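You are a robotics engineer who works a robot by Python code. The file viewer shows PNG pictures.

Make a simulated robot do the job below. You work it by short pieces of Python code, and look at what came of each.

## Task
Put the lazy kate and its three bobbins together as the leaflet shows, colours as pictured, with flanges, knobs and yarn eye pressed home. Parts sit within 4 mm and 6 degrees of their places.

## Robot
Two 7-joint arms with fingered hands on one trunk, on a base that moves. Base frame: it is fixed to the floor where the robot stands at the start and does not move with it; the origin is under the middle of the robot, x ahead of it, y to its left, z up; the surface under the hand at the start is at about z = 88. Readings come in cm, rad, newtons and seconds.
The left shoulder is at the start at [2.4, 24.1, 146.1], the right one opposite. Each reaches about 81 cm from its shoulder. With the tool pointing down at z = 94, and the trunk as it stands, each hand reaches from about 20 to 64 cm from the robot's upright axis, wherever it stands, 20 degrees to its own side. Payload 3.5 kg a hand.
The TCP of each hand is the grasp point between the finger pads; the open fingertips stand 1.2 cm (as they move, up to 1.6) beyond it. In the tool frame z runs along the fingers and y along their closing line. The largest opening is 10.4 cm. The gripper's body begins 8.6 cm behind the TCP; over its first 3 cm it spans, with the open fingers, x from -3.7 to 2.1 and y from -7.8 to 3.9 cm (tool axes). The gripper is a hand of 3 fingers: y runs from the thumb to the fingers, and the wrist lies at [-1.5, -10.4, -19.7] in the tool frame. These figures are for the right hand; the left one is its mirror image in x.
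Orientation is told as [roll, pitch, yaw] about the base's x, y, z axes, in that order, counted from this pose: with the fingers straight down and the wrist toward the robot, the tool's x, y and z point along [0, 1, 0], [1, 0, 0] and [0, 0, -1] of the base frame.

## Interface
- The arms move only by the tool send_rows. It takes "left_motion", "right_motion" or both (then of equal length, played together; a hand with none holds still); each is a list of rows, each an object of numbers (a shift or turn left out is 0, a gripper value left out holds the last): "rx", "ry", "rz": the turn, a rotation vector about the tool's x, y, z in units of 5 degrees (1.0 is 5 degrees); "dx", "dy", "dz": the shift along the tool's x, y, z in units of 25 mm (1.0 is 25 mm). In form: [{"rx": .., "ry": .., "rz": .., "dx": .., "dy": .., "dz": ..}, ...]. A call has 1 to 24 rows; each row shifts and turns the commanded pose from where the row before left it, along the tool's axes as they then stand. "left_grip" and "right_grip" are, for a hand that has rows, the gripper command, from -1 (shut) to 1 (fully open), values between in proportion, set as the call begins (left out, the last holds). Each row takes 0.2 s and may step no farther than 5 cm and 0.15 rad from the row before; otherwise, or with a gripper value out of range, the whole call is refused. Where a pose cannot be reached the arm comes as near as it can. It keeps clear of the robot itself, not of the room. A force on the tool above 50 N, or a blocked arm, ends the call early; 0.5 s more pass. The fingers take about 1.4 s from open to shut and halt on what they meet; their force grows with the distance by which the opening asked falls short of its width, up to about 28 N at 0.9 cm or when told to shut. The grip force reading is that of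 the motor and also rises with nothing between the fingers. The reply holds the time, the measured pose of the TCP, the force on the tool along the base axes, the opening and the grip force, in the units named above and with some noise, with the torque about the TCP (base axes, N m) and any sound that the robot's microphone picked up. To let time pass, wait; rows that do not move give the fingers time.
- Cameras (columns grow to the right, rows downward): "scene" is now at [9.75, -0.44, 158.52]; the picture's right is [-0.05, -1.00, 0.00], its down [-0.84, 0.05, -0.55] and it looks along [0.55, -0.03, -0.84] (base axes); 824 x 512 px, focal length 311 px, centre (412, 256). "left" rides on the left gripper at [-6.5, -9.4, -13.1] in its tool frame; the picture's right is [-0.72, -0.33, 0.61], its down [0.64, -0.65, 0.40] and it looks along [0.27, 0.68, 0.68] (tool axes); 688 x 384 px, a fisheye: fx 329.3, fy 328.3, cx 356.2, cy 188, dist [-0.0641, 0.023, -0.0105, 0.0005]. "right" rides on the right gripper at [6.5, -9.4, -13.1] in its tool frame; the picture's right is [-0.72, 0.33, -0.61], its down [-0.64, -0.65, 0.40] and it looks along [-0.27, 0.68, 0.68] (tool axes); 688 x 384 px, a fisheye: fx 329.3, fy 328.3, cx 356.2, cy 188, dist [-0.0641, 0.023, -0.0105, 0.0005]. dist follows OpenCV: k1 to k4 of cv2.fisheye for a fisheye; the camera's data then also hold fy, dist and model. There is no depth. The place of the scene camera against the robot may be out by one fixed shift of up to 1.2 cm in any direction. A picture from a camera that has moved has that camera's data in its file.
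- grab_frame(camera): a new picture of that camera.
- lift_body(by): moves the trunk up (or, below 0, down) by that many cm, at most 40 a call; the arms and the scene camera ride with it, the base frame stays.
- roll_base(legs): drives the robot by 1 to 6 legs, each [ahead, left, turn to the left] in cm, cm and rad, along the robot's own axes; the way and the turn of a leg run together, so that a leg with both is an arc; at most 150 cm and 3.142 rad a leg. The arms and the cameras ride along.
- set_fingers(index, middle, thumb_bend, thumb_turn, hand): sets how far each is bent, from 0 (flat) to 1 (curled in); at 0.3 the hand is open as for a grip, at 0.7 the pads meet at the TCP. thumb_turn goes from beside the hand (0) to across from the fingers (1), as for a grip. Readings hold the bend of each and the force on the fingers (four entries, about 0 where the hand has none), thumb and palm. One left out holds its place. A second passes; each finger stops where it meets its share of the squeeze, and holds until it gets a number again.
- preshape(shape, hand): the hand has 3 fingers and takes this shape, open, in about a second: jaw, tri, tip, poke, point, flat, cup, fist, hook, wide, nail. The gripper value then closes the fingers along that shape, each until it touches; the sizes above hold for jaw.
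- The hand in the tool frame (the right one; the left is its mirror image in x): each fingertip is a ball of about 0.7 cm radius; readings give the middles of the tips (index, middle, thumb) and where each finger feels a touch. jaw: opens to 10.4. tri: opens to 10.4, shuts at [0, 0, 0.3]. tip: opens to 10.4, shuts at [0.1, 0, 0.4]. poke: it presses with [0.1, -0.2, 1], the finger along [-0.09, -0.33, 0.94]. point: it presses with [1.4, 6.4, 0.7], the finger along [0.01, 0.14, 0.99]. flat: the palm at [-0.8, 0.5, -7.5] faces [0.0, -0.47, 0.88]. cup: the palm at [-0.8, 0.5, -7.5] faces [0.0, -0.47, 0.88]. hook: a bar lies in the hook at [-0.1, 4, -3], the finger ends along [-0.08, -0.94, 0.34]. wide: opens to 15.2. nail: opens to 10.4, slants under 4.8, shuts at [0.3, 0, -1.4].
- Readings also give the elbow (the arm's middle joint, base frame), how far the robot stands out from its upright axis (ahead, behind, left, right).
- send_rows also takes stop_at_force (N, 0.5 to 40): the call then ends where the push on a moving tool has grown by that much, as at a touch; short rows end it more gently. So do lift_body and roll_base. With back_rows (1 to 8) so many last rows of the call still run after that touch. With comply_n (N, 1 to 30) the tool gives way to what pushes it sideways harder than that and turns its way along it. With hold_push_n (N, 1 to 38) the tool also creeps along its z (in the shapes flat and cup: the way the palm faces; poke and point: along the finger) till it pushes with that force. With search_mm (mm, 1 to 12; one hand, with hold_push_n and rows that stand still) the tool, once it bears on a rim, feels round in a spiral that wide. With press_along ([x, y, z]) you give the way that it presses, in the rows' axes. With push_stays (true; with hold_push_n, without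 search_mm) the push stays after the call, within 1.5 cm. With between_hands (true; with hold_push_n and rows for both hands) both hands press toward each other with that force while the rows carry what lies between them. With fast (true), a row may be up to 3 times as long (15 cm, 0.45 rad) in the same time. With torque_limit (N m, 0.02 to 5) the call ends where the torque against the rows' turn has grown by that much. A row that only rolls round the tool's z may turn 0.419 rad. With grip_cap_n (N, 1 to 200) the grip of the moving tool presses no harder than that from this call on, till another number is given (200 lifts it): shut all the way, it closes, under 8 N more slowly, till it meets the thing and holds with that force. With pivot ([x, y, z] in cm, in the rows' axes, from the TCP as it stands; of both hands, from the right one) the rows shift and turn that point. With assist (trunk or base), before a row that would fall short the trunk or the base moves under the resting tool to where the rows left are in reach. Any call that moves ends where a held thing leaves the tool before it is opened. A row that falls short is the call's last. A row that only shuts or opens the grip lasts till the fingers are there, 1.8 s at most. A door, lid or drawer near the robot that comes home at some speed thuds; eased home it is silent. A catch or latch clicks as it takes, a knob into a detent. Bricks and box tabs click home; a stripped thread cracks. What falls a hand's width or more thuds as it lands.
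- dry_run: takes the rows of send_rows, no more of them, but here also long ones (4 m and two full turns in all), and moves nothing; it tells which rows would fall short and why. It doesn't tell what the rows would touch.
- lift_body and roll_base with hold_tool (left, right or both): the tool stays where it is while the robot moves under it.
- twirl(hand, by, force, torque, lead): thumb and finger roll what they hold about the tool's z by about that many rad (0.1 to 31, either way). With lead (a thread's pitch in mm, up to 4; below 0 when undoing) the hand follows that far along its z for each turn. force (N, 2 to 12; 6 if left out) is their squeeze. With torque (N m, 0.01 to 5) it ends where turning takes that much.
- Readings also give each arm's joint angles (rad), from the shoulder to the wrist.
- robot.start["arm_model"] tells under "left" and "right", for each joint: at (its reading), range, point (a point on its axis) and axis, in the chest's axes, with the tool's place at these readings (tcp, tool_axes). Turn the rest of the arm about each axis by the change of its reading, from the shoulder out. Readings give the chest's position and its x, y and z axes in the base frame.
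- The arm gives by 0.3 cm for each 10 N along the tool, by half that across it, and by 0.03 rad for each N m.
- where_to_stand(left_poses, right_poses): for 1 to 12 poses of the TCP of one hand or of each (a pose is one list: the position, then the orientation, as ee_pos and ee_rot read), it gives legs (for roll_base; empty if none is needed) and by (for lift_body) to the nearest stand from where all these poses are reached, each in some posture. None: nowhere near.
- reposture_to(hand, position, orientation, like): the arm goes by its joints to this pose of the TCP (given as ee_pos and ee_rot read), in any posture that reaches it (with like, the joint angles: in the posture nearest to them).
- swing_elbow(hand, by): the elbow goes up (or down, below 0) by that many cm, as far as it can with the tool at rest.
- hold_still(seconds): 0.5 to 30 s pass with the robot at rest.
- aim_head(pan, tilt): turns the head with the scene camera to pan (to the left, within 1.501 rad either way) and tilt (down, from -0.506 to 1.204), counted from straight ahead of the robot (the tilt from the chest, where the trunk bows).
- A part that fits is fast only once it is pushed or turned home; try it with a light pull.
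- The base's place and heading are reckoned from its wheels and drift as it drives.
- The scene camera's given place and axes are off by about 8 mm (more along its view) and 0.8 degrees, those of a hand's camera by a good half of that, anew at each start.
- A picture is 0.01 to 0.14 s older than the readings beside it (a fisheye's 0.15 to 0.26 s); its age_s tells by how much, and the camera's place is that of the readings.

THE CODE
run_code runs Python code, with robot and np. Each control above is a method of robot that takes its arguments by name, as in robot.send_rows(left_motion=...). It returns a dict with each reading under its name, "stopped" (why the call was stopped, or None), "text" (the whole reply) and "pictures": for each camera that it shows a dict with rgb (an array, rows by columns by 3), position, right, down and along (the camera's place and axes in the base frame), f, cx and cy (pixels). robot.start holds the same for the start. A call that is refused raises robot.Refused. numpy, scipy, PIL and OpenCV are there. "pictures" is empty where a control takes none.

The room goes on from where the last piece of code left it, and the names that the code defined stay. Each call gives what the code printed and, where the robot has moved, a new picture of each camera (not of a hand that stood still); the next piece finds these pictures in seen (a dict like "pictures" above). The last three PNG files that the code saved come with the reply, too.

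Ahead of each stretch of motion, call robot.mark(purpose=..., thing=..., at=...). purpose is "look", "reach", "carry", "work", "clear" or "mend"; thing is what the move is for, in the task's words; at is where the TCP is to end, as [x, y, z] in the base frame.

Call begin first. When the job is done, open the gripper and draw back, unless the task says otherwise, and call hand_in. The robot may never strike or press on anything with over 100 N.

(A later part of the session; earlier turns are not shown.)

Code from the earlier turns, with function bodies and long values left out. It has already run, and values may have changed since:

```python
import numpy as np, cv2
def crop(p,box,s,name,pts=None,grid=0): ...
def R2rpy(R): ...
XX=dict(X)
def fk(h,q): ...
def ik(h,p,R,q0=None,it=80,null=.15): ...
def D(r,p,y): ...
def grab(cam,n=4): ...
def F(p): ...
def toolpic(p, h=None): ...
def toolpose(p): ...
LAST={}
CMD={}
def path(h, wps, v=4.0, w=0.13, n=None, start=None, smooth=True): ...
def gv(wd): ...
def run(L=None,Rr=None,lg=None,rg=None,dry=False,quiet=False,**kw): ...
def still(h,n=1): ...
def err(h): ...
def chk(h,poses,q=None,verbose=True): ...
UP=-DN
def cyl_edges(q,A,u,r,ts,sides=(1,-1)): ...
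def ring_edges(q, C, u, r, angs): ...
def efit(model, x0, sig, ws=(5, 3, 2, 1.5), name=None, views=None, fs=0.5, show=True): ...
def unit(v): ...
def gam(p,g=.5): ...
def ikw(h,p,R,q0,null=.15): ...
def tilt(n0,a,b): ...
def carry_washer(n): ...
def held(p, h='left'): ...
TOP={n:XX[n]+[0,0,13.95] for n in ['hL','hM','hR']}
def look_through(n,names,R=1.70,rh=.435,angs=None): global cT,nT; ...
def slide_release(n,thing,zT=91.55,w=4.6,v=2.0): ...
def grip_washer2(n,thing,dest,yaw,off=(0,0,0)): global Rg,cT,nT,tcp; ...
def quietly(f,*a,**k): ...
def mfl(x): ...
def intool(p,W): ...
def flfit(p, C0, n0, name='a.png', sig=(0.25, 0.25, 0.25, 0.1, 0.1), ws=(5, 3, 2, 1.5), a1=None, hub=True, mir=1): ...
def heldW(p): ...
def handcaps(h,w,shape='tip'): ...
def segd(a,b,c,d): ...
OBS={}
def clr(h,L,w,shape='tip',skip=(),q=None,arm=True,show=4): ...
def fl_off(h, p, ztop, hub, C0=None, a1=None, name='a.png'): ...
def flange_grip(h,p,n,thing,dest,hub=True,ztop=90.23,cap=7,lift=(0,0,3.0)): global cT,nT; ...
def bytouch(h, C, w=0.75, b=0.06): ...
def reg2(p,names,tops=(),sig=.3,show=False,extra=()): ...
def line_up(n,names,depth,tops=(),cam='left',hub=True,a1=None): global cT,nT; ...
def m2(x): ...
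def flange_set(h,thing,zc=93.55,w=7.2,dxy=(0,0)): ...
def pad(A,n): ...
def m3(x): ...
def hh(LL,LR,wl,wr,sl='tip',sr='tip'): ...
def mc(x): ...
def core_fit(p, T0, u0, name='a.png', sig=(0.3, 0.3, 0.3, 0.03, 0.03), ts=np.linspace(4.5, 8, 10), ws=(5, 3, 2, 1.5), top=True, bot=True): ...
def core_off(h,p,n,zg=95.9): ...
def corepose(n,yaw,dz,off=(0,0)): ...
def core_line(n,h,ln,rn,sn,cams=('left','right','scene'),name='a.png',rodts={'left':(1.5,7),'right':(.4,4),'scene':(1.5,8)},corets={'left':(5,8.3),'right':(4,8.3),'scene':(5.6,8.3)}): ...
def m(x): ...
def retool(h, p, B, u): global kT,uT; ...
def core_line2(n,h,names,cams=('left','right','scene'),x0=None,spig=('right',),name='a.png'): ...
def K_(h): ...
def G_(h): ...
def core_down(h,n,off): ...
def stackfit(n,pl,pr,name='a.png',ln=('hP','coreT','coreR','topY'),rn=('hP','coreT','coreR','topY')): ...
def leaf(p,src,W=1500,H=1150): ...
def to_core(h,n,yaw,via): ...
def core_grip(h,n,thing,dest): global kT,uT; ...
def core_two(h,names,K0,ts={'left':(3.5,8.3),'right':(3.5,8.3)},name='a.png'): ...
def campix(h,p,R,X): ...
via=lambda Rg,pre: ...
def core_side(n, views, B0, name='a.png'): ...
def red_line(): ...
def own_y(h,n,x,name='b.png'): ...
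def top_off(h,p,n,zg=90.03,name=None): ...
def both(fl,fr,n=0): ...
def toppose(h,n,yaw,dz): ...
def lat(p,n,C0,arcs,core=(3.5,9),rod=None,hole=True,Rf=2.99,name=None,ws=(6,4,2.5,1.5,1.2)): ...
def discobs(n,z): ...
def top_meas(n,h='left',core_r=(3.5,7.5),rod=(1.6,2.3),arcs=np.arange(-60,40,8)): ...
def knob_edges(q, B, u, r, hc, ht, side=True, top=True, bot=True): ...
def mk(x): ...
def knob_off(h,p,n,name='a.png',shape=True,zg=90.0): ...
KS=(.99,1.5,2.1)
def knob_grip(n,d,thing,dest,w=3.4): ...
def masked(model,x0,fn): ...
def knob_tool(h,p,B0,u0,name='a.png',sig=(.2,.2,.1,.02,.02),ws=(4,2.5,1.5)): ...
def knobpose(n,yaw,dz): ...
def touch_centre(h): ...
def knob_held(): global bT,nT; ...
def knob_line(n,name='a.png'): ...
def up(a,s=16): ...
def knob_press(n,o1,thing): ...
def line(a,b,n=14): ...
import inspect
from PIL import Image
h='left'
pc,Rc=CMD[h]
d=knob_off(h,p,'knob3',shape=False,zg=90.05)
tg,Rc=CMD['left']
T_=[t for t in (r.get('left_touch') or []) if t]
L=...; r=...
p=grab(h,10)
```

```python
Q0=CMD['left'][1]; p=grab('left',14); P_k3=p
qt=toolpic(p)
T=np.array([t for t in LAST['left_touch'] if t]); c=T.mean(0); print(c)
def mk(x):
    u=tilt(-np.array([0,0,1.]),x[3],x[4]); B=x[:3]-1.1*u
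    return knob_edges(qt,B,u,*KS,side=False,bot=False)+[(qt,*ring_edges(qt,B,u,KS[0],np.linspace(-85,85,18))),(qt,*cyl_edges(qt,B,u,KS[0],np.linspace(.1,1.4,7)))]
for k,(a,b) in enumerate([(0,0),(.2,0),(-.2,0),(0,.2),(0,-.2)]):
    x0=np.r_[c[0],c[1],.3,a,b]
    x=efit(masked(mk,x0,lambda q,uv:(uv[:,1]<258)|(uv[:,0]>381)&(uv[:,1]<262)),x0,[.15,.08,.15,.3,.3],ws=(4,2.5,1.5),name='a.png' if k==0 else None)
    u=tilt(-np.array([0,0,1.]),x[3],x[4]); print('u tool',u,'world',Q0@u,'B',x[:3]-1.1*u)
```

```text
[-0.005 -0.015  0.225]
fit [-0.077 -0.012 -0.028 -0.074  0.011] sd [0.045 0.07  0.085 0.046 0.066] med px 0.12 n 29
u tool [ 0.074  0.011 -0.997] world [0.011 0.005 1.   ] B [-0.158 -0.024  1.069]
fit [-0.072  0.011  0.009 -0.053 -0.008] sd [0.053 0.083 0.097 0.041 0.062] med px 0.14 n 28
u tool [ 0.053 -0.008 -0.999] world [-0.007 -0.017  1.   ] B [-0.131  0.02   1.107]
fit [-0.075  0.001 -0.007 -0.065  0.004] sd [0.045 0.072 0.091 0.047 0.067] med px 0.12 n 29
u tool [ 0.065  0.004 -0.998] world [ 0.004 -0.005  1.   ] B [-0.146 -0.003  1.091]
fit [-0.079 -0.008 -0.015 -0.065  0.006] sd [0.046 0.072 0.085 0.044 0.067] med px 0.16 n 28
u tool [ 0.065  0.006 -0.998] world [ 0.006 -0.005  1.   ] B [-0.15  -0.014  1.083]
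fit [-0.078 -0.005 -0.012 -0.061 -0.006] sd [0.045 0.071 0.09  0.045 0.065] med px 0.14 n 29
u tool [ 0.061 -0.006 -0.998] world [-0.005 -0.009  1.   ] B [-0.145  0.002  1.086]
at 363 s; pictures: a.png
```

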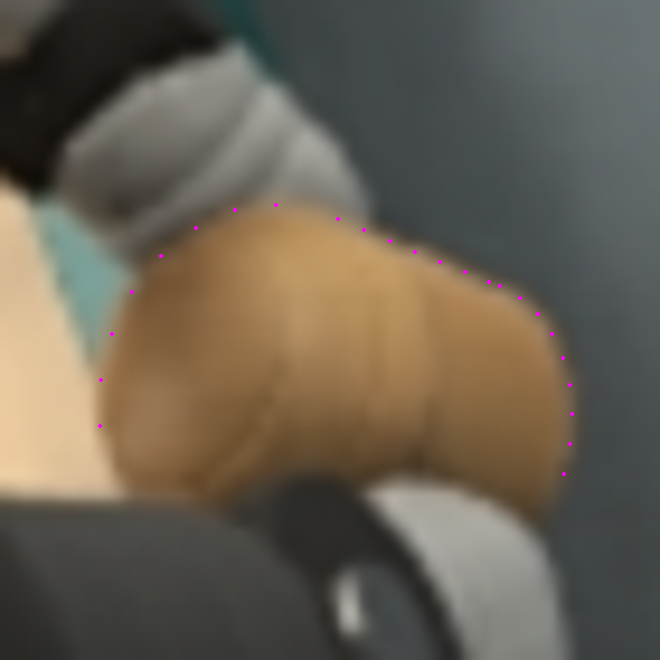

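```python
bT=np.array([-.11,.03,1.15]); nT=Q0.T@UP
pk,Rk=knobpose('hL',-34,.62); print(pk,R2rpy(Rk))
L=path('left',[(np.array([65,44,98.]),D(4,0,1)),(np.array([58,18,106.]),D(4,0,-16)),(pk+[.6,5,1.4],D(4,0,-31)),(pk+[0,.8,.6],Rk),(pk,Rk)],v=4.0)
print(len(L)); 
for p_,R_ in L: print(np.round(p_,1),np.round(R2rpy(R_),0))
OBS.pop('knob3',None)
clr('left',L,1.6,'tip',skip=('hL',))
print(OBS.keys())
chk('left',L)
```

```text
[ 52.071 -10.107 107.334] [ 0.07   0.    -0.593]
18
[66.6 48.2 94.5] [0. 0. 0.]
[65.5 45.5 97. ] [0. 0. 0.]
[64.5 42.5 98.8] [ 0.  0. -0.]
[ 63.5  39.2 100.3] [ 0.  0. -0.]
[ 62.5  35.8 101.6] [ 0.  0. -0.]
[ 61.5  32.2 102.7] [ 0.  0. -0.]
[ 60.6  28.5 103.8] [ 0.  0. -0.]
[ 59.7  24.8 104.7] [ 0. -0. -0.]
[ 58.8  21.  105.4] [ 0.  0. -0.]
[ 57.8  17.4 106.1] [ 0.  0. -0.]
[ 56.9  13.7 106.7] [ 0.  0. -0.]
[ 56.   10.  107.3] [ 0.  0. -0.]
[ 55.1   6.3 107.9] [ 0.  0. -0.]
[ 54.2   2.6 108.3] [ 0.  0. -0.]
[ 53.4  -1.1 108.6] [ 0.  0. -0.]
[ 52.7  -4.9 108.7] [ 0.  0. -1.]
[ 52.1  -8.7 108.2] [ 0.  0. -1.]
[ 52.1 -10.1 107.3] [ 0.  0. -1.]
left 18 [((0.8, 'idx2', 17), 'rodhL'), ((2.2, 'idx2', 17), 'thL5'), ((2.3, 'idx2', 17), 'thL0'), ((2.3, 'thb2', 17), 'thL4')]
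dict_keys(['rodhL', 'rodhM', 'rodhR', 'eye', 'post', 'cL', 'cM', 'cR', 'wallF', 'wallL', 'wallR', 'thL0', 'thL1', 'thL2', 'thL3', 'thL4', 'thL5', 'thM0', 'thM1', 'thM2', 'thM3', 'thM4', 'thM5', 'thR0', 'thR1', 'thR2', 'thR3', 'thR4', 'thR5', 'kR', 'kM'])
[66.6 48.2 94.5] [4. 0. 3.] err 0.00 mg 0.98 [ 1.13  1.1  -1.29  1.01  1.47 -0.66 -0.11] elbow [ 30.  41. 122.]
[65.5 45.5 97. ] [4. 0. 2.] err 0.00 mg 1.21 [ 1.1   1.19 -1.21  1.24  1.33 -0.73  0.05] elbow [ 28.  42. 123.]
[64.5 42.5 98.8] [ 4.  0. -0.] err 0.00 mg 1.09 [ 1.06  1.24 -1.14  1.42  1.24 -0.79  0.17] elbow [ 26.  43. 123.]
[ 63.5  39.2 100.3] [ 4.  0. -2.] err 0.00 mg 0.94 [ 1.03  1.27 -1.1   1.57  1.18 -0.84  0.26] elbow [ 26.  43. 124.]
[ 62.5  35.8 101.6] [ 4.  0. -5.] err 0.00 mg 0.80 [ 1.02  1.29 -1.07  1.71  1.13 -0.9   0.34] elbow [ 25.  43. 124.]
[ 61.5  32.2 102.7] [ 4.  0. -7.] err 0.00 mg 0.68 [ 1.02  1.29 -1.04  1.83  1.08 -0.96  0.42] elbow [ 25.  43. 124.]
[ 60.6  28.5 103.8] [ 4.  0. -9.] err 0.00 mg 0.57 [ 1.03  1.27 -1.03  1.94  1.04 -1.03  0.49] elbow [ 25.  43. 124.]
[ 59.7  24.8 104.7] [  4.  -0. -12.] err 0.00 mg 0.47 [ 1.05  1.24 -1.04  2.04  1.01 -1.1   0.56] elbow [ 26.  43. 123.]
[ 58.8  21.  105.4] [  4.   0. -14.] err 0.00 mg 0.39 [ 1.09  1.19 -1.07  2.12  0.98 -1.17  0.63] elbow [ 28.  42. 123.]
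[ 57.8  17.4 106.1] [  4.   0. -16.] err 0.00 mg 0.33 [ 1.15  1.13 -1.12  2.18  0.95 -1.23  0.7 ] elbow [ 30.  41. 123.]
[ 56.9  13.7 106.7] [  4.   0. -19.] err 0.00 mg 0.28 [ 1.23  1.06 -1.19  2.23  0.93 -1.28  0.78] elbow [ 32.  40. 123.]
[ 56.   10.  107.3] [  4.   0. -21.] err 0.00 mg 0.24 [ 1.32  0.98 -1.27  2.27  0.92 -1.32  0.86] elbow [ 34.  39. 124.]
[ 55.1   6.3 107.9] [  4.   0. -24.] err 0.00 mg 0.22 [ 1.41  0.88 -1.36  2.29  0.92 -1.35  0.95] elbow [ 37.  37. 125.]
[ 54.2   2.6 108.3] [  4.   0. -26.] err 0.00 mg 0.22 [ 1.5   0.77 -1.45  2.29  0.92 -1.37  1.03] elbow [ 39.  35. 126.]
[ 53.4  -1.1 108.6] [  4.   0. -28.] err 0.00 mg 0.24 [ 1.57  0.65 -1.52  2.27  0.93 -1.37  1.11] elbow [ 42.  32. 127.]
[ 52.7  -4.9 108.7] [  4.   0. -31.] err 0.00 mg 0.28 [ 1.62  0.53 -1.56  2.23  0.93 -1.37  1.17] elbow [ 44.  29. 128.]
[ 52.1  -8.7 108.2] [  4.   0. -33.] err 0.00 mg 0.34 [ 1.63  0.41 -1.6   2.18  0.92 -1.36  1.2 ] elbow [ 45.  25. 129.]
[ 52.1 -10.1 107.3] [  4.   0. -34.] err 0.00 mg 0.37 [ 1.62  0.36 -1.62  2.14  0.9  -1.35  1.21] elbow [ 46.  24. 128.]
at 363 s; pictures: none, as the robot has not moved
```

```python
r=run(L+[L[-1]]*4,quiet=True); print(r['stopped'],r['left_ee_pos'],r.get('left_touch'),r['left_finger forces'])
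o1,sx=knob_line('hL')
```

```text
None [51.9, -10.09, 107.19] [[-0.15, 1.03, 0.29], None, [0.04, -1.05, 0.17]] [9.3, 0.1, 0.0, 0.0, 9.2, 0.1]
fit [-0.136  0.075  0.108 -0.002  0.055] sd [0.028 0.009 0.047 0.02  0.019] med px 0.17 n 51
own view [0.018 0.092 0.591]
fit [-0.302 -0.096 -0.167  0.005] sd [0.035 0.064 0.025 0.037] med px 0.15 n 27
side view x 0.026233523052041775 tilt -0.005280375729636749
at 367 s; pictures: scene, left, a.png, b.png
```

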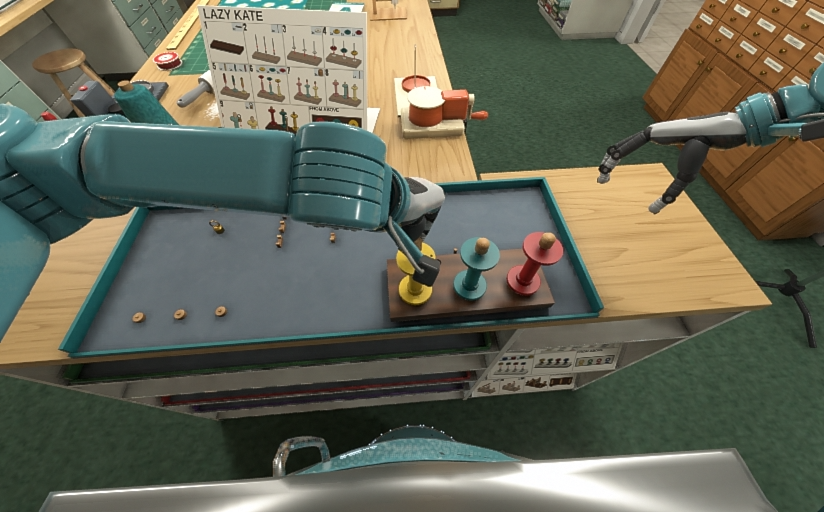

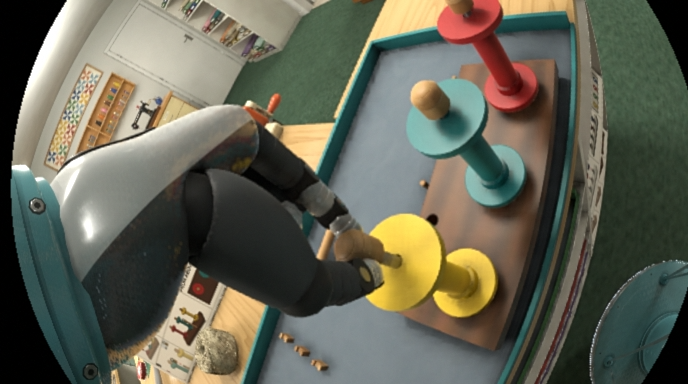

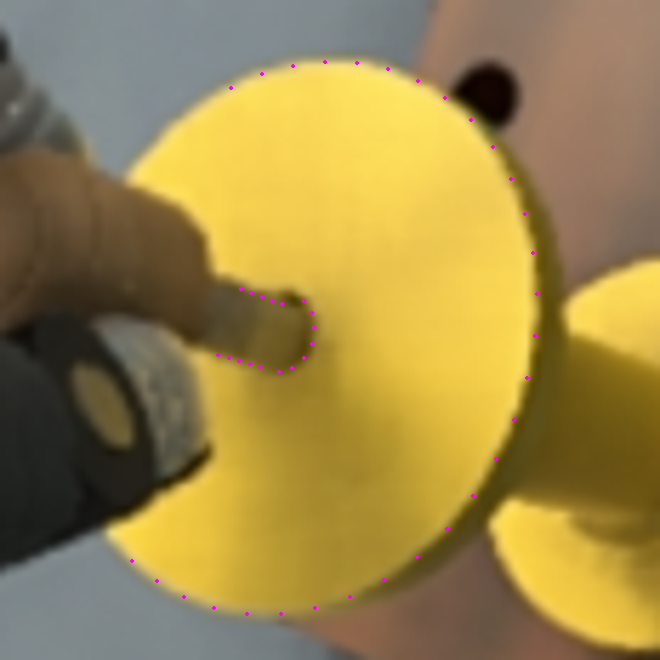

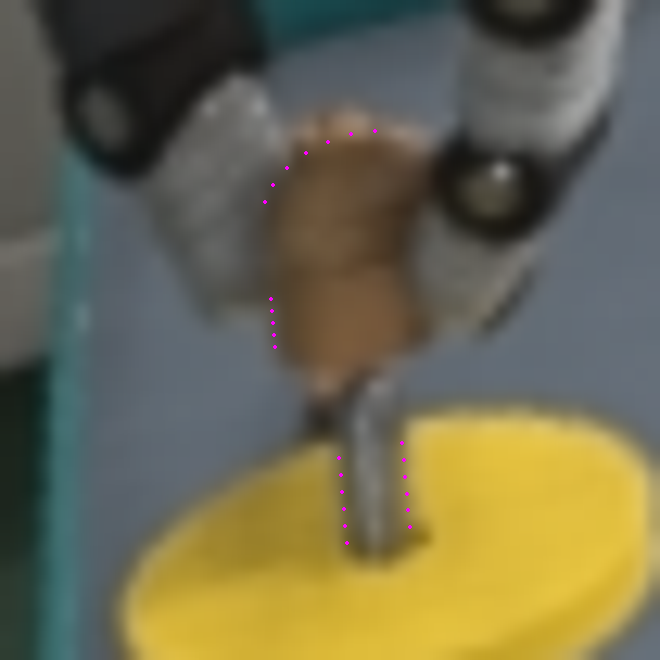

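```python
o1[0]=-0.02
knob_press('hL',o1,'third knob')
print(LAST.get('heard'),LAST['text'][-600:])
```

```text
t 369.6 stopped stopped in row 8 (left hand): the force on the tool changed by as much as was asked; the commanded pose now lies on the row's line, as far along as the tool got
 left pos [52.03, -10.0, 105.7] rpy [  3.9   0.2 -33.7] F [0.3, 0.0, 1.5] T [-0.04, -0.05, 0.0] w 1.52 gf 11.4 ff [9.5, 0.0, 0.0, 0.1, 9.4, 0.0]
 left_touch: [[-0.1, 0.86, 0.32], None, [0.04, -0.94, 0.27]]
 left joints allow a turn about the tool's z of: [3.84, -1.92]
 heard: snap
 stopped in row 8 (left hand): the force on the tool changed by as much as was asked; the commanded pose now lies on the row's line, as far along as the tool got
[ 0.083 -0.067 -1.045]
snap 0.963, -0.255, 1.396, 1.691, -1.587, -0.363]
right_elbow: [32.57, -57.24, 116.8]
left joints allow a turn about the tool's z of: [3.84, -1.92]
trunk travel left (down, up): [-38.4, 37.0]
robot x, y, heading: [13.18, -9.51, 0.035]
stands out: [54.1, 24.0, 37.4, 57.0]
chest position: [15.78, -9.41, 128.97]
chest axes: [[0.9968, 0.0392, -0.0701], [-0.0393, 0.9992, 0.0], [0.0701, 0.0028, 0.9975]]
head pan, tilt: [-0.054, 0.991]
heard: snap
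stopped in row 8 (left hand): the force on the tool changed by as much as was asked; the commanded pose now lies on the row's line, as far along as the tool got
at 370 s; pictures: scene, left, a.png, b.png
```

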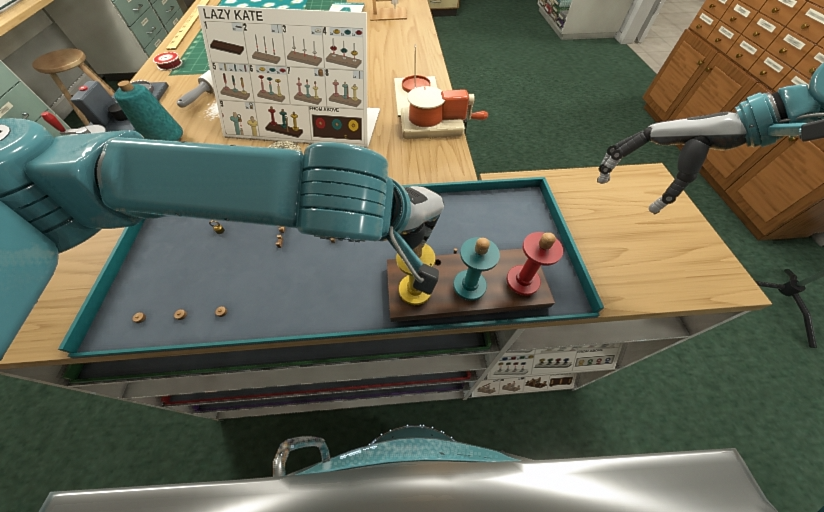

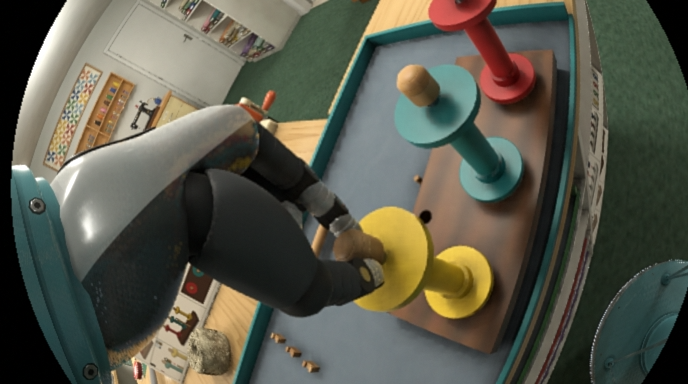

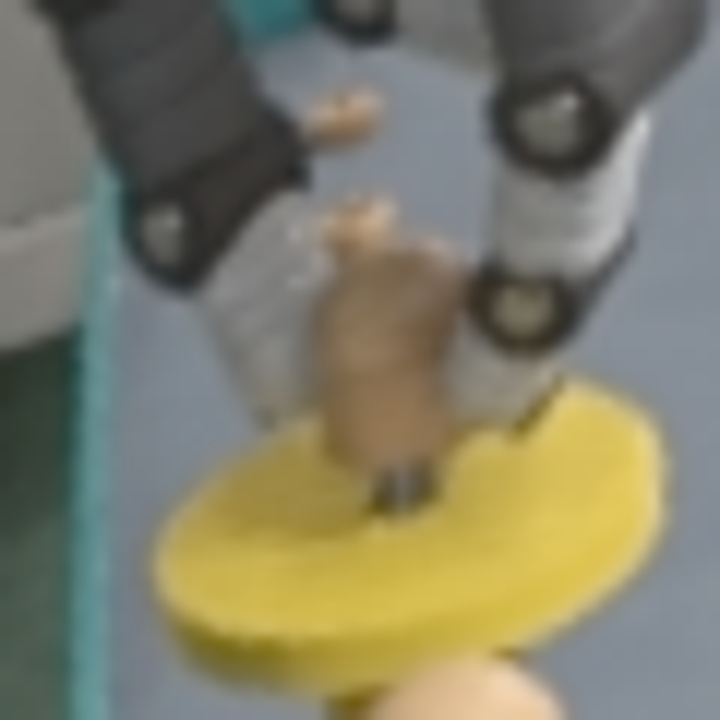

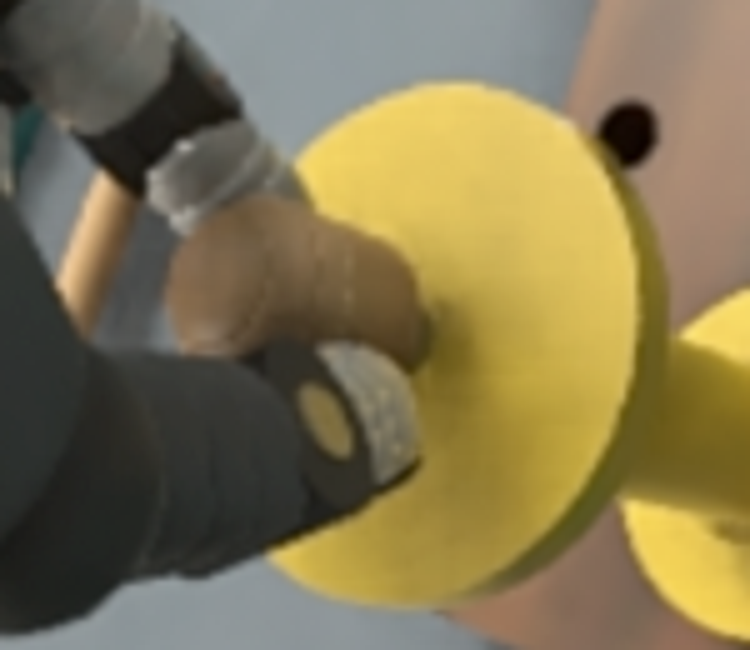

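```python
print(ik('left',CMD['left'][0],CMD['left'][1],np.array(LAST['left_joint angles'])))
print(fk('left',np.array(LAST['left_joint angles'])))
print(ikw('left',CMD['left'][0],CMD['left'][1],np.array(LAST['left_joint angles'])))
for h_ in ('left','right'): print([j['range'] for j in robot.start['arm_model'][h_]['joints']] if 'joints' in robot.start['arm_model'][h_] else robot.start['arm_model'][h_])
ps=grab('scene',16); pr=grab('right',16)
crop(ps,(360,190,440,235),14,'a.png'); 
crop(ps,(195,0,385,150),7,'b.png')
Image.fromarray(np.clip(pr['rgb'],0,255).astype('uint8')).resize((1376,768)).save('c.png')
```

```text
(array([ 2.858, -0.127, -1.129,  0.111,  1.466, -1.804, -0.008]), np.float64(78.23476258507489), np.float64(0.07560268665003667), array([[ 2.   , 17.35 ,  0.   ],
       [ 2.   , 24.05 ,  0.   ],
       [ 4.514, 22.903,  8.612],
       [ 9.113, 17.645, 28.75 ],
       [12.492, 18.157, 37.465],
       [16.795, 13.894, 55.402],
       [21.309, 12.414, 52.622]]))
(array([ 37.937,  -2.15 , -20.698]), array([[ 0.58 ,  0.807,  0.109],
       [ 0.807, -0.588,  0.057],
       [ 0.11 ,  0.055, -0.992]]), array([[ 2.   , 17.35 ,  0.   ],
       [ 2.   , 24.05 ,  0.   ],
       [10.451, 27.22 , -0.573],
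       [31.194, 31.931, -1.954],
       [32.155, 22.62 , -1.939],
       [28.236,  4.102, -1.528],
       [31.389,  2.405, -5.709]]), array([[ 0.   , -1.   ,  0.   ],
       [ 0.068,  0.   ,  0.998],
       [-0.934, -0.35 ,  0.063],
       [-0.065, -0.008, -0.998],
       [ 0.207,  0.978, -0.022],
       [-0.76 ,  0.147, -0.633],
       [-0.573,  0.309,  0.76 ]]))
(array([ 1.554,  0.357, -1.61 ,  2.14 ,  0.841, -1.365,  1.204]), np.float64(2.3995973709462713e-14), np.float64(0.37307294947235325), array([[ 2.   , 17.35 ,  0.   ],
       [ 2.   , 24.05 ,  0.   ],
       [10.473, 27.211, -0.142],
       [31.26 , 31.902, -0.605],
       [32.18 , 22.594, -0.977],
       [28.168,  4.1  , -1.535],
       [31.318,  2.392, -5.713]]))
{'at': [0.05096, 0.80495, 0.50056, 1.86837, 0.917, -1.53222, -0.10681], 'range': [[-1.15192, 2.96706], [-0.40143, 2.56563], [-2.56563, 2.56563], [0.03491, 2.51327], [-2.86234, 2.86234], [-2.00713, 2.00713], [-3.00197, 3.00197]], 'point': [[2.0, 17.35, 0.0], [2.0, 24.05, 0.0], [2.32, 30.57, -6.26], [5.53, 46.75, -19.76], [13.57, 49.96, -16.2], [28.91, 51.98, -5.29], [32.27, 51.98, -9.65]], 'axis': [[0.0, -1.0, 0.0], [0.9987, 0.0, 0.051], [-0.0353, -0.7208, 0.6923], [0.5116, -0.6081, -0.607], [-0.8104, -0.1067, -0.5761], [0.0845, -0.9943, 0.0653], [-0.6106, 0.0001, 0.7919]], 'slides': [False, False, False, False, False, False, False], 'tcp': [39.58, 50.46, -24.9], 'tool_axes': [[0.0, 1.0, -0.0002], [0.9999, 0.0, 0.011], [0.011, -0.0002, -0.9999]]}
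{'at': [0.56933, 0.63705, -0.50527, 1.80258, 0.50388, -1.4001, 0.55013], 'range': [[-1.15192, 2.96706], [-0.40143, 2.56563], [-2.56563, 2.56563], [0.03491, 2.51327], [-2.86234, 2.86234], [-2.00713, 2.00713], [-3.00197, 3.00197]], 'point': [[2.0, -17.35, 0.0], [2.0, -24.05, 0.0], [5.92, -29.43, -6.13], [17.63, -40.87, -19.76], [26.28, -37.69, -18.13], [40.84, -27.93, -10.97], [44.2, -27.93, -15.32]], 'axis': [[0.0, -1.0, 0.0], [-0.8423, 0.0, -0.539], [0.4333, -0.5948, -0.6771], [0.1272, -0.7034, 0.6993], [0.7688, 0.5154, 0.3786], [0.414, -0.8523, 0.3196], [0.6109, -0.0002, -0.7917]], 'slides': [False, False, False, False, False, False, False], 'tcp': [51.5, -26.43, -30.57], 'tool_axes': [[-0.0001, 1.0, -0.0003], [0.9999, 0.0001, 0.0114], [0.0114, -0.0003, -0.9999]]}
at 370 s; pictures: a.png, b.png, c.png
```

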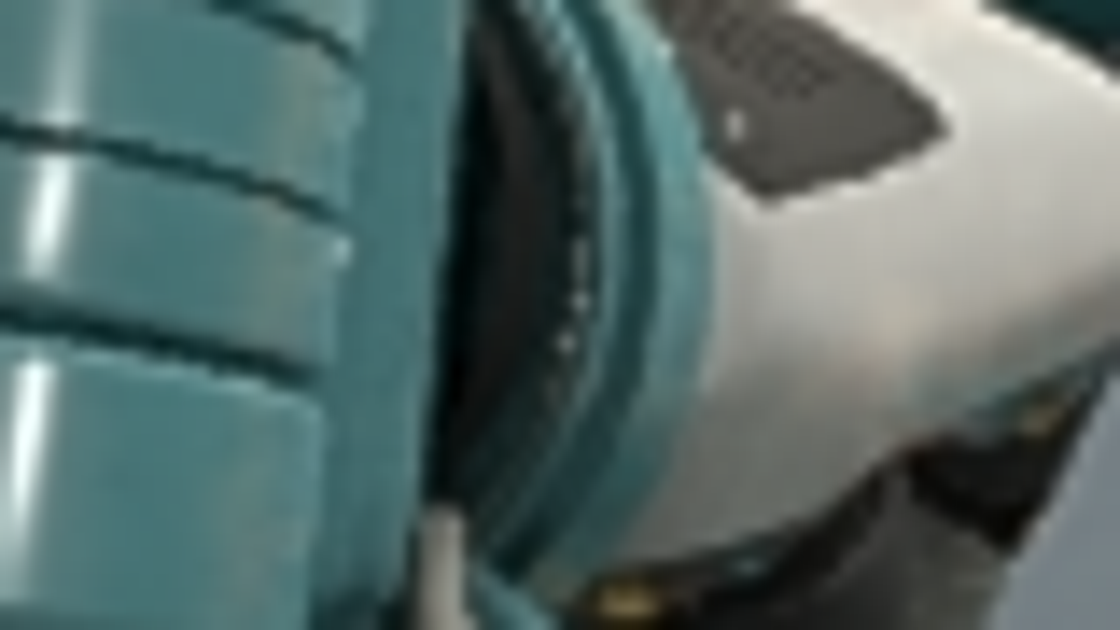

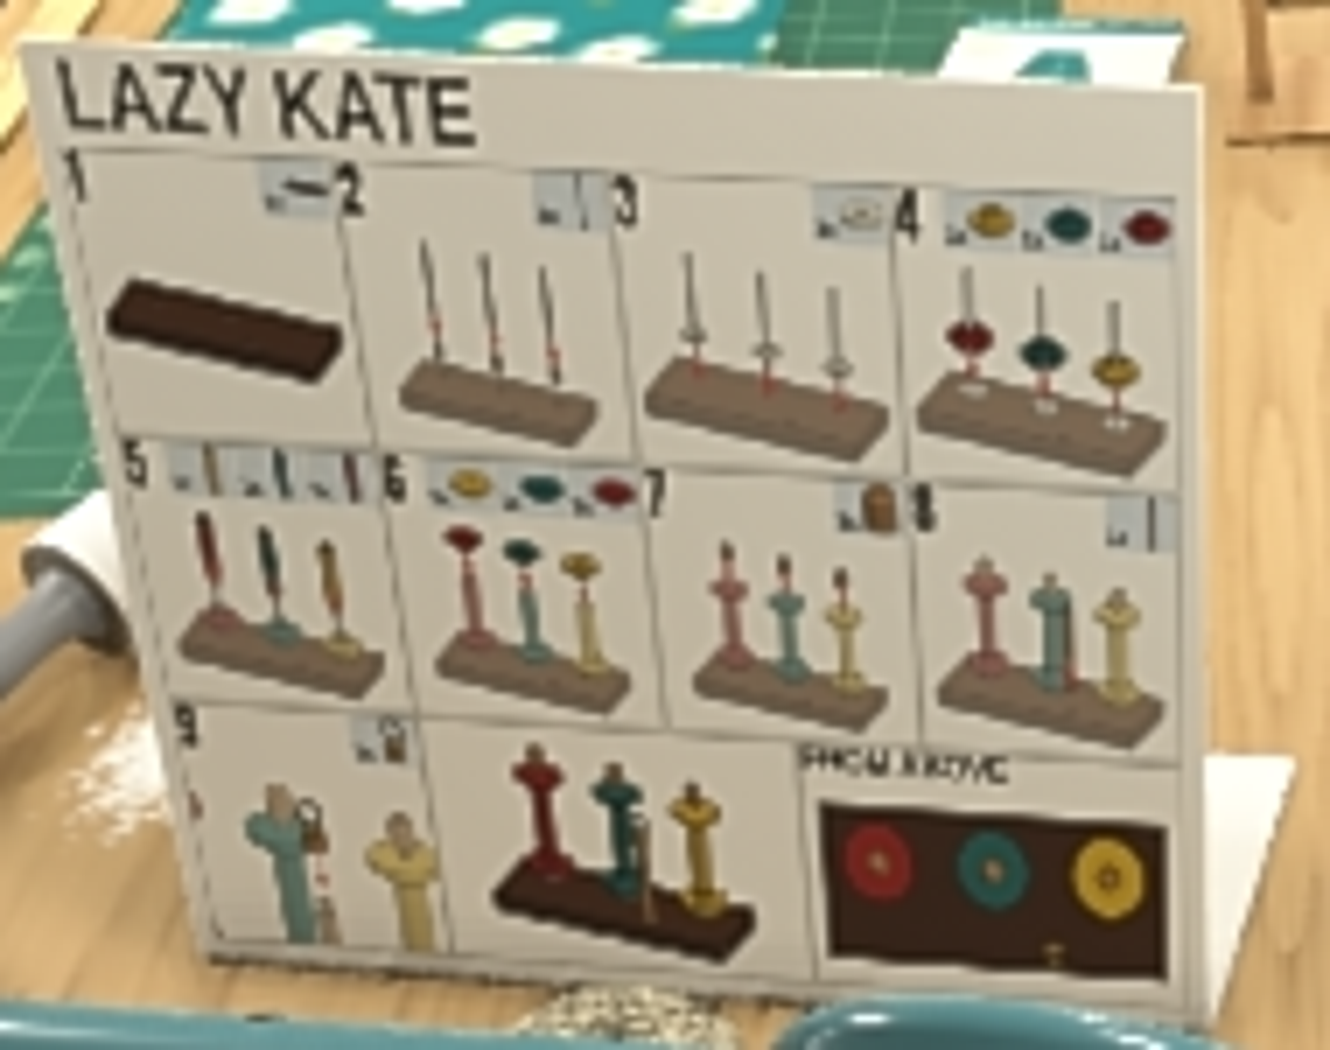

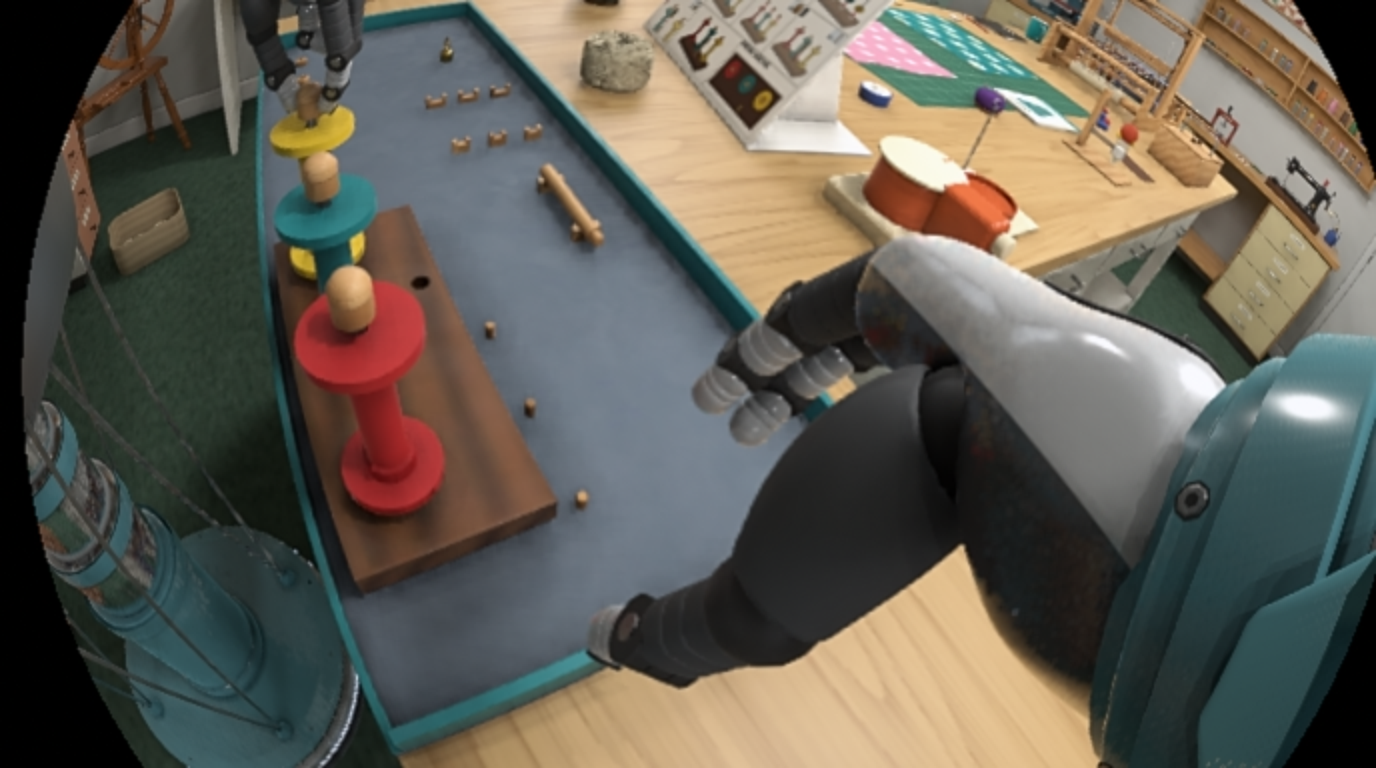

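```python
print([k for k in LAST.keys()])
CP=np.array(LAST['chest position']); CA=np.array(LAST['chest axes']).T
OBS['kL']=(np.r_[TOP['hL'][:2],105.26],np.r_[TOP['hL'][:2],105.86],1.0)
for n in ('hL','hM','hR'):
    for k in range(6):
        a=k*np.pi/6; e=2.6*np.array([np.cos(a),np.sin(a),0]); c=np.r_[TOP[n][:2],92.2]
        OBS['b'+n+str(k)]=(c-e,c+e,.45)
def clear1(h,p,R,w,shape,q0,skip=('post',)):
    q,e,mg,P=ikw(h,p,R,q0); PW=CP+P@CA.T
    caps=handcaps(h,w,shape); W=[(n,p+R@a,p+R@b,r) for n,a,b,r in caps]; W.append(('forearm',W[6][1],PW[3],5.0)); W.append(('fore2',W[6][1],PW[4],5.0))
    best=(99,'','')
    for k,(c,d,ro) in OBS.items():
        if k in skip: continue
        for n,a,b,r in W:
            v=segd(a,b,c,d)-r-ro
            if v<best[0]: best=(round(float(v),1),n,k)
    fl=min((min(a[2],b[2])-r-88.67,n) for n,a,b,r in W if n not in('idx2','thb2','mid2'))
    return q,e,mg,best,(round(fl[0],1),fl[1]),PW[3]
A_,B_=XX['postL'],XX['postR']; uP=unit(B_-A_)
Q={'left':np.array(LAST['left_joint angles']),'right':np.array(LAST['right_joint angles'])}
for h_ in ('left','right'):
  for ph in (-10,5,20,35,50):
    for ps_ in (-20,0):
        R=D(ph,ps_,3.8); p_=A_+8.5*uP-R@np.array([0,0,.36])
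        q,e,mg,b,fl,el=clear1(h_,p_,R,4,'tip',Q[h_],skip=('post','wallF'))
        print(h_,'pick',ph,ps_,'err %.2f mg %.2f'%(e,mg),b,fl,np.round(q,2))
```

```text
['stopped', 'text', 't', 'left_ee_pos', 'left_ee_rot', 'left_wrist_force', 'left_ft_torque', 'left_gripper_width', 'left_gripper_force', 'left_shape', 'left_bend', 'left_finger forces', 'left_fingertips', 'left_joint angles', 'left_elbow', 'right_ee_pos', 'right_ee_rot', 'right_wrist_force', 'right_ft_torque', 'right_gripper_width', 'right_gripper_force', 'right_shape', 'right_bend', 'right_finger forces', 'right_fingertips', 'right_joint angles', 'right_elbow', 'trunk travel left (down, up)', 'robot x, y, heading', 'stands out', 'chest position', 'chest axes', 'head pan, tilt', "left joints allow a turn about the tool's z of", 'left_touch', 'left_mean force', 'right_mean force', 'stopped in row 7 (left hand)', 'stopped in row 4 (left hand)', 'stopped in row 6 (left hand)', 'stopped in row 5 (left hand)', "right joints allow a turn about the tool's z of", 'right_touch', 'stopped in row 5 (right hand)', 'stopped in row 7 (right hand)', 'heard', 'stopped in row 11 (right hand)', 'stopped in row 4 (right hand)', 'stopped in row 10 (left hand)', 'stopped in row 11 (left hand)', 'stopped in row 8 (left hand)']
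left pick -10 -20 err 0.00 mg 0.52 (-0.5, 'fore2', 'thL1') (np.float64(1.5), 'thb1') [ 0.93  0.12 -1.28  1.21 -0.09 -0.95  1.45]
left pick -10 0 err 0.00 mg 0.45 (6.0, 'forearm', 'thL1') (np.float64(3.0), 'thb1') [ 1.13  0.05 -1.34  0.98  0.54 -0.97  1.18]
left pick 5 -20 err 0.00 mg 0.37 (-2.3, 'fore2', 'thL1') (np.float64(1.6), 'thb1') [ 1.   -0.04 -1.37  1.05 -0.1  -1.16  1.38]
left pick 5 0 err 0.00 mg 0.26 (4.2, 'forearm', 'kL') (np.float64(3.0), 'thb1') [ 1.19 -0.14 -1.41  0.75  0.49 -1.11  1.09]
left pick 20 -20 err 0.00 mg 0.13 (-4.2, 'forearm', 'kL') (np.float64(1.4), 'thb1') [ 1.04 -0.27 -1.43  0.7  -0.13 -1.26  1.3 ]
left pick 20 0 err 3.88 mg 0.00 (2.0, 'forearm', 'kL') (np.float64(2.9), 'thb1') [ 1.22 -0.4  -1.43  0.26  0.4  -1.11  0.93]
left pick 35 -20 err 7.03 mg 0.00 (-4.8, 'fore2', 'kL') (np.float64(1.1), 'thb1') [ 1.07 -0.4  -1.55  0.4  -0.09 -1.36  1.24]
left pick 35 0 err 14.29 mg 0.07 (0.5, 'forearm', 'kL') (np.float64(2.5), 'thb1') [ 1.22 -0.33 -1.67  0.34  0.44 -1.34  0.94]
left pick 50 -20 err 21.66 mg 0.09 (-4.6, 'fore2', 'kL') (np.float64(-0.2), 'cam') [ 1.09 -0.32 -1.83  0.35  0.1  -1.57  1.16]
left pick 50 0 err 22.20 mg 0.09 (-1.4, 'forearm', 'kL') (np.float64(2.1), 'thb1') [ 1.2  -0.31 -1.83  0.34  0.43 -1.53  0.87]
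right pick -10 -20 err 0.00 mg 0.41 (-3.4, 'fore2', 'thM5') (np.float64(1.5), 'thb1') [ 0.81  0.   -1.06  1.17 -0.31 -1.15  1.08]
right pick -10 0 err 0.00 mg 0.35 (-0.5, 'fore2', 'kM') (np.float64(3.0), 'thb1') [ 1.09 -0.05 -1.19  0.9   0.28 -1.21  0.91]
right pick 5 -20 err 0.00 mg 0.51 (-5.1, 'fore2', 'kM') (np.float64(1.6), 'thb1') [ 0.71  0.11 -0.9   1.3  -0.19 -0.93  1.03]
right pick 5 0 err 0.00 mg 0.49 (-0.6, 'fore2', 'kM') (np.float64(3.0), 'thb1') [ 1.    0.09 -1.06  1.07  0.37 -1.08  0.91]
right pick 20 -20 err 0.00 mg 0.55 (-5.0, 'fore2', 'thM4') (np.float64(1.4), 'thb1') [ 0.62  0.15 -0.74  1.33  0.03 -0.67  0.89]
right pick 20 0 err 0.00 mg 0.57 (-3.1, 'fore2', 'kR') (np.float64(2.9), 'thb1') [ 0.9   0.17 -0.92  1.13  0.52 -0.91  0.85]
right pick 35 -20 err 0.00 mg 0.58 (-3.8, 'forearm', 'thR5') (np.float64(1.1), 'thb1') [ 0.58  0.18 -0.63  1.24  0.51 -0.43  0.54]
right pick 35 0 err 0.00 mg 0.62 (-5.6, 'fore2', 'kR') (np.float64(2.5), 'thb1') [ 0.81  0.21 -0.8   1.11  0.77 -0.72  0.69]
right pick 50 -20 err 0.00 mg 0.55 (-5.6, 'fore2', 'cR') (np.float64(0.7), 'thb1') [ 0.58  0.15 -0.52  1.04  1.5  -0.39 -0.36]
right pick 50 0 err 0.00 mg 0.61 (-5.2, 'fore2', 'thR2') (np.float64(2.1), 'thb1') [ 0.75  0.2  -0.67  0.99  1.2  -0.59  0.32]
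at 370 s; pictures: none, as the robot has not moved
```

```python
for h_,yaws in (('left',(-60,-45,-30,-15)),('right',(-30,0,20,40,60))):
  for ro in (-85,-70,-55,-40):
    for yw in yaws:
        R=D(ro,0,yw); p_=np.r_[XX['hP'][:2],89.6+8.5]-R@np.array([0,0,.36])
        q,e,mg,b,fl,el=clear1(h_,p_,R,2.5,'tip',Q[h_])
        print(h_,'put',ro,yw,'err %.2f mg %.2f'%(e,mg),b,fl,np.round(q,2),np.round(el))
```

```text
left put -85 -60 err 4.92 mg 0.35 (4.3, 'thb2', 'cL') (np.float64(4.7), 'fore2') [ 1.   -0.05 -0.87  0.39  2.17 -1.59 -0.41] [ 42.  12. 112.]
left put -85 -45 err 0.00 mg 0.32 (3.5, 'thb1', 'cL') (np.float64(4.7), 'fore2') [ 0.91 -0.08 -0.5   0.39  1.88 -1.46 -0.41] [ 41.  12. 111.]
left put -85 -30 err 0.00 mg 0.50 (2.3, 'thb1', 'cL') (np.float64(4.7), 'fore2') [ 0.58  0.09 -0.52  1.05  1.87 -1.09 -0.13] [ 34.  17. 104.]
left put -85 -15 err 0.00 mg 0.83 (1.3, 'thb1', 'cL') (np.float64(4.7), 'fore2') [ 1.05  0.47 -1.74  1.37  0.73  0.45  1.83] [ 39.  27. 113.]
left put -70 -60 err 2.03 mg 0.32 (4.3, 'thb2', 'cL') (np.float64(8.7), 'mid') [ 1.07 -0.08 -0.82  0.37  1.94 -1.53 -0.5 ] [ 43.  11. 114.]
left put -70 -45 err 0.00 mg 0.49 (3.4, 'thb1', 'cL') (np.float64(8.7), 'mid') [ 0.84  0.09 -0.72  0.86  1.85 -1.24 -0.23] [ 39.  16. 109.]
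left put -70 -30 err 0.00 mg 0.65 (2.3, 'thb1', 'cL') (np.float64(8.7), 'mid') [ 0.67  0.25 -0.76  1.28  1.76 -0.89  0.04] [ 35.  21. 105.]
left put -70 -15 err 0.00 mg 0.78 (1.2, 'thb1', 'cL') (np.float64(8.7), 'mid') [ 1.18  0.52 -1.78  1.56  0.97  0.15  1.51] [ 41.  28. 116.]
left put -55 -60 err 0.00 mg 0.40 (3.9, 'thb1', 'thL0') (np.float64(9.8), 'thb1') [ 1.06  0.   -0.9   0.65  1.83 -1.38 -0.44] [ 43.  14. 114.]
left put -55 -45 err 0.00 mg 0.62 (3.0, 'thb0', 'thL1') (np.float64(9.8), 'thb1') [ 0.9   0.22 -0.92  1.14  1.75 -1.07 -0.08] [ 40.  20. 110.]
left put -55 -30 err 0.00 mg 0.80 (1.2, 'thb0', 'thL1') (np.float64(9.8), 'thb1') [ 0.87  0.4  -1.09  1.45  1.61 -0.7   0.3 ] [ 38.  25. 110.]
left put -55 -15 err 0.00 mg 0.82 (-0.5, 'thb0', 'thL1') (np.float64(9.8), 'thb1') [ 0.91  0.51 -1.28  1.69  1.01 -0.45  1.09] [ 37.  28. 111.]
left put -40 -60 err 0.00 mg 0.55 (3.2, 'thb1', 'thL0') (np.float64(10.3), 'thb1') [ 1.07  0.15 -1.07  1.04  1.73 -1.18 -0.27] [ 43.  18. 114.]
left put -40 -45 err 0.00 mg 0.71 (1.7, 'thb0', 'thL1') (np.float64(10.3), 'thb1') [ 1.03  0.31 -1.15  1.35  1.59 -0.92  0.11] [ 41.  22. 113.]
left put -40 -30 err 0.00 mg 0.83 (-0.1, 'thb0', 'thL1') (np.float64(10.3), 'thb1') [ 1.04  0.43 -1.29  1.59  1.27 -0.7   0.65] [ 41.  26. 113.]
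left put -40 -15 err 0.00 mg 0.74 (-2.0, 'thb0', 'thL1') (np.float64(10.3), 'thb1') [ 0.96  0.45 -1.26  1.77  0.76 -0.77  1.22] [ 39.  26. 112.]
right put -85 -30 err 16.35 mg 0.00 (-4.5, 'fore2', 'kL') (np.float64(1.9), 'cam') [ 1.07 -0.4  -1.63  0.03  0.08 -1.9   0.64] [ 40. -18. 114.]
right put -85 0 err 2.17 mg 0.00 (-0.3, 'thb0', 'cL') (np.float64(1.9), 'cam') [ 0.65 -0.4  -1.01  0.78 -1.15 -1.96  0.22] [ 34. -19. 107.]
right put -85 20 err 0.00 mg 0.16 (-2.5, 'thb0', 'cL') (np.float64(1.9), 'cam') [ 0.35 -0.24 -0.98  1.31 -1.4  -1.63 -0.03] [ 28. -24. 102.]
right put -85 40 err 0.00 mg 0.42 (-0.5, 'thb0', 'cL') (np.float64(1.9), 'cam') [ 0.26  0.02 -1.07  1.67 -1.29 -1.37 -0.14] [ 26. -31.  99.]
right put -85 60 err 0.00 mg 0.60 (-1.1, 'palm', 'cL') (np.float64(1.9), 'cam') [ 0.23  0.29 -1.09  1.92 -1.13 -1.08 -0.16] [ 25. -39. 100.]
right put -70 -30 err 15.97 mg 0.00 (-1.5, 'fore2', 'kL') (np.float64(5.9), 'cam') [ 1.15 -0.4  -1.54  0.09  0.18 -1.93  0.82] [ 42. -18. 116.]
right put -70 0 err 0.01 mg 0.00 (-0.7, 'thb0', 'cL') (np.float64(5.9), 'cam') [ 0.54 -0.4  -0.85  1.1  -1.21 -1.88  0.17] [ 32. -19. 106.]
right put -70 20 err 0.00 mg 0.18 (-2.9, 'thb0', 'cL') (np.float64(5.9), 'cam') [ 0.34 -0.22 -0.93  1.51 -1.21 -1.63 -0.06] [ 28. -24. 101.]
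right put -70 40 err 0.00 mg 0.42 (-2.1, 'palm', 'thL3') (np.float64(5.9), 'forearm') [ 0.27  0.02 -1.    1.83 -1.02 -1.42 -0.2 ] [ 26. -31. 100.]
right put -70 60 err 0.00 mg 0.46 (-2.8, 'palm', 'thL5') (np.float64(5.9), 'cam') [ 0.28  0.3  -1.05  2.06 -0.76 -1.18 -0.27] [ 27. -39. 100.]
right put -55 -30 err 1.63 mg 0.00 (0.9, 'thb0', 'thL1') (np.float64(9.8), 'thb1') [ 1.4  -0.4  -2.06  0.64  1.08 -2.01  1.27] [ 44. -18. 121.]
right put -55 0 err 0.00 mg 0.05 (-2.5, 'thb0', 'thL2') (np.float64(9.8), 'thb1') [ 0.5  -0.35 -0.79  1.36 -1.08 -1.87  0.17] [ 31. -20. 105.]
right put -55 20 err 0.00 mg 0.21 (-2.6, 'thb0', 'thL5') (np.float64(7.7), 'forearm') [ 0.36 -0.19 -0.88  1.69 -0.97 -1.68 -0.05] [ 29. -25. 101.]
right put -55 40 err 0.00 mg 0.45 (-2.2, 'thb0', 'thL2') (np.float64(6.5), 'forearm') [ 0.34  0.05 -0.95  1.96 -0.72 -1.53 -0.19] [ 28. -32. 100.]
right put -55 60 err 0.00 mg 0.37 (-3.2, 'palm', 'kL') (np.float64(8.0), 'forearm') [ 0.4   0.33 -1.01  2.14 -0.39 -1.33 -0.25] [ 30. -40. 102.]
right put -40 -30 err 0.00 mg 0.09 (-0.4, 'thb0', 'thL1') (np.float64(10.3), 'thb1') [ 1.59 -0.22 -2.06  1.11  1.28 -1.91  1.65] [ 47. -23. 126.]
right put -40 0 err 6.37 mg 0.00 (-2.3, 'thb0', 'thL0') (np.float64(10.3), 'thb1') [ 0.94  0.   -1.28  1.59 -0.07 -2.01  0.79] [ 42. -30. 110.]
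right put -40 20 err 0.00 mg 0.17 (-2.6, 'thb0', 'kL') (np.float64(9.0), 'forearm') [ 0.53 -0.02 -0.94  1.84 -0.54 -1.84  0.16] [ 34. -30. 103.]
right put -40 40 err 0.00 mg 0.32 (-1.4, 'palm', 'kL') (np.float64(10.0), 'forearm') [ 0.6   0.22 -1.04  2.04 -0.25 -1.69  0.1 ] [ 35. -37. 104.]
right put -40 60 err 0.00 mg 0.35 (-2.0, 'palm', 'kL') (np.float64(10.3), 'thb1') [ 0.63  0.43 -1.05  2.16  0.02 -1.42 -0.05] [ 35. -43. 106.]
at 370 s; pictures: none, as the robot has not moved
```

```python
h='left'; pc,Rc=CMD[h]
PG=np.array([.02,-.05,.45]); SG=8.0
Rg=D(2,3,3.8); pg=A_+SG*uP-Rg@PG; pre=pg+[0,0,3.6]; print(pg)
L=path(h,[(pc+[0,0,3.0],Rc),(pc+[4,0.5,4.2],D(4,0,-28)),(np.array([67,-8.6,103.]),D(3,2,-7)),(pre+[-.6,0,2.2],Rg),(pre,Rg)],v=3.0)
L=still(h,2)+L
clr(h,L[4:],4.2,'tip',skip=('post',),show=6)
chk(h,L)
r=run(L,dry=True)
```

```text
[74.08  -8.662 90.686]
left 10 [((2.6, 'thb2', 0), 'kL'), ((3.3, 'idx2', 9), 'wallF'), ((3.5, 'thb2', 0), 'rodhL'), ((4.5, 'thb2', 1), 'thL1'), ((4.7, 'thb2', 2), 'thL0'), ((4.8, 'thb2', 0), 'thL2')]
[ 52.2 -10.2 105.7] [  4.   0. -34.] err 0.00 mg 0.37 [ 1.54  0.36 -1.6   2.14  0.84 -1.37  1.2 ] elbow [ 46.  24. 126.]
[ 52.2 -10.2 105.7] [  4.   0. -34.] err 0.00 mg 0.37 [ 1.56  0.36 -1.61  2.14  0.84 -1.36  1.2 ] elbow [ 46.  24. 126.]
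[ 52.2 -10.2 107.6] [  4.   0. -34.] err 0.00 mg 0.37 [ 1.62  0.36 -1.6   2.15  0.91 -1.36  1.21] elbow [ 46.  24. 128.]
[ 53.  -10.1 109.3] [  4.   0. -32.] err 0.00 mg 0.39 [ 1.69  0.35 -1.6   2.12  0.97 -1.36  1.23] elbow [ 46.  24. 130.]
[ 56.3  -9.7 109.9] [  4.   0. -28.] err 0.00 mg 0.50 [ 1.7   0.34 -1.6   2.01  0.99 -1.34  1.2 ] elbow [ 46.  23. 130.]
[ 58.8  -9.3 109.3] [  4.   0. -23.] err 0.00 mg 0.60 [ 1.68  0.32 -1.6   1.91  0.98 -1.35  1.21] elbow [ 46.  23. 130.]
[ 61.3  -9.  107.8] [  3.   1. -18.] err 0.00 mg 0.66 [ 1.64  0.3  -1.6   1.81  0.95 -1.35  1.21] elbow [ 46.  22. 129.]
[ 63.7  -8.8 105.9] [  3.   1. -14.] err 0.00 mg 0.66 [ 1.58  0.26 -1.59  1.7   0.9  -1.35  1.21] elbow [ 46.  21. 127.]
[ 66.   -8.6 103.8] [ 3.  2. -9.] err 0.00 mg 0.62 [ 1.52  0.22 -1.57  1.57  0.86 -1.35  1.21] elbow [ 47.  20. 125.]
[ 68.3  -8.6 102. ] [ 3.  2. -5.] err 0.00 mg 0.57 [ 1.46  0.16 -1.55  1.43  0.82 -1.34  1.19] elbow [ 46.  18. 124.]
[ 70.6  -8.6 100.1] [ 2.  2. -2.] err 0.00 mg 0.50 [ 1.4   0.1  -1.51  1.26  0.77 -1.31  1.16] elbow [ 46.  16. 122.]
[72.6 -8.7 98. ] [2. 3. 2.] err 0.00 mg 0.43 [ 1.35  0.03 -1.46  1.08  0.72 -1.26  1.12] elbow [ 46.  14. 120.]
[73.8 -8.7 95.6] [2. 3. 4.] err 0.00 mg 0.36 [ 1.3  -0.04 -1.42  0.93  0.66 -1.21  1.09] elbow [ 45.  12. 119.]
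[74.1 -8.7 94.3] [2. 3. 4.] err 0.00 mg 0.34 [ 1.27 -0.06 -1.4   0.87  0.63 -1.18  1.07] elbow [ 45.  11. 118.]
dry 14 every row is in reach
left fingertips at the last pose, as now bent (base frame): [[75.2, -8.4, 93.8], [74.0, -7.8, 100.2], [72.4, -8.6, 94.1]]
at 370 s; pictures: scene
```

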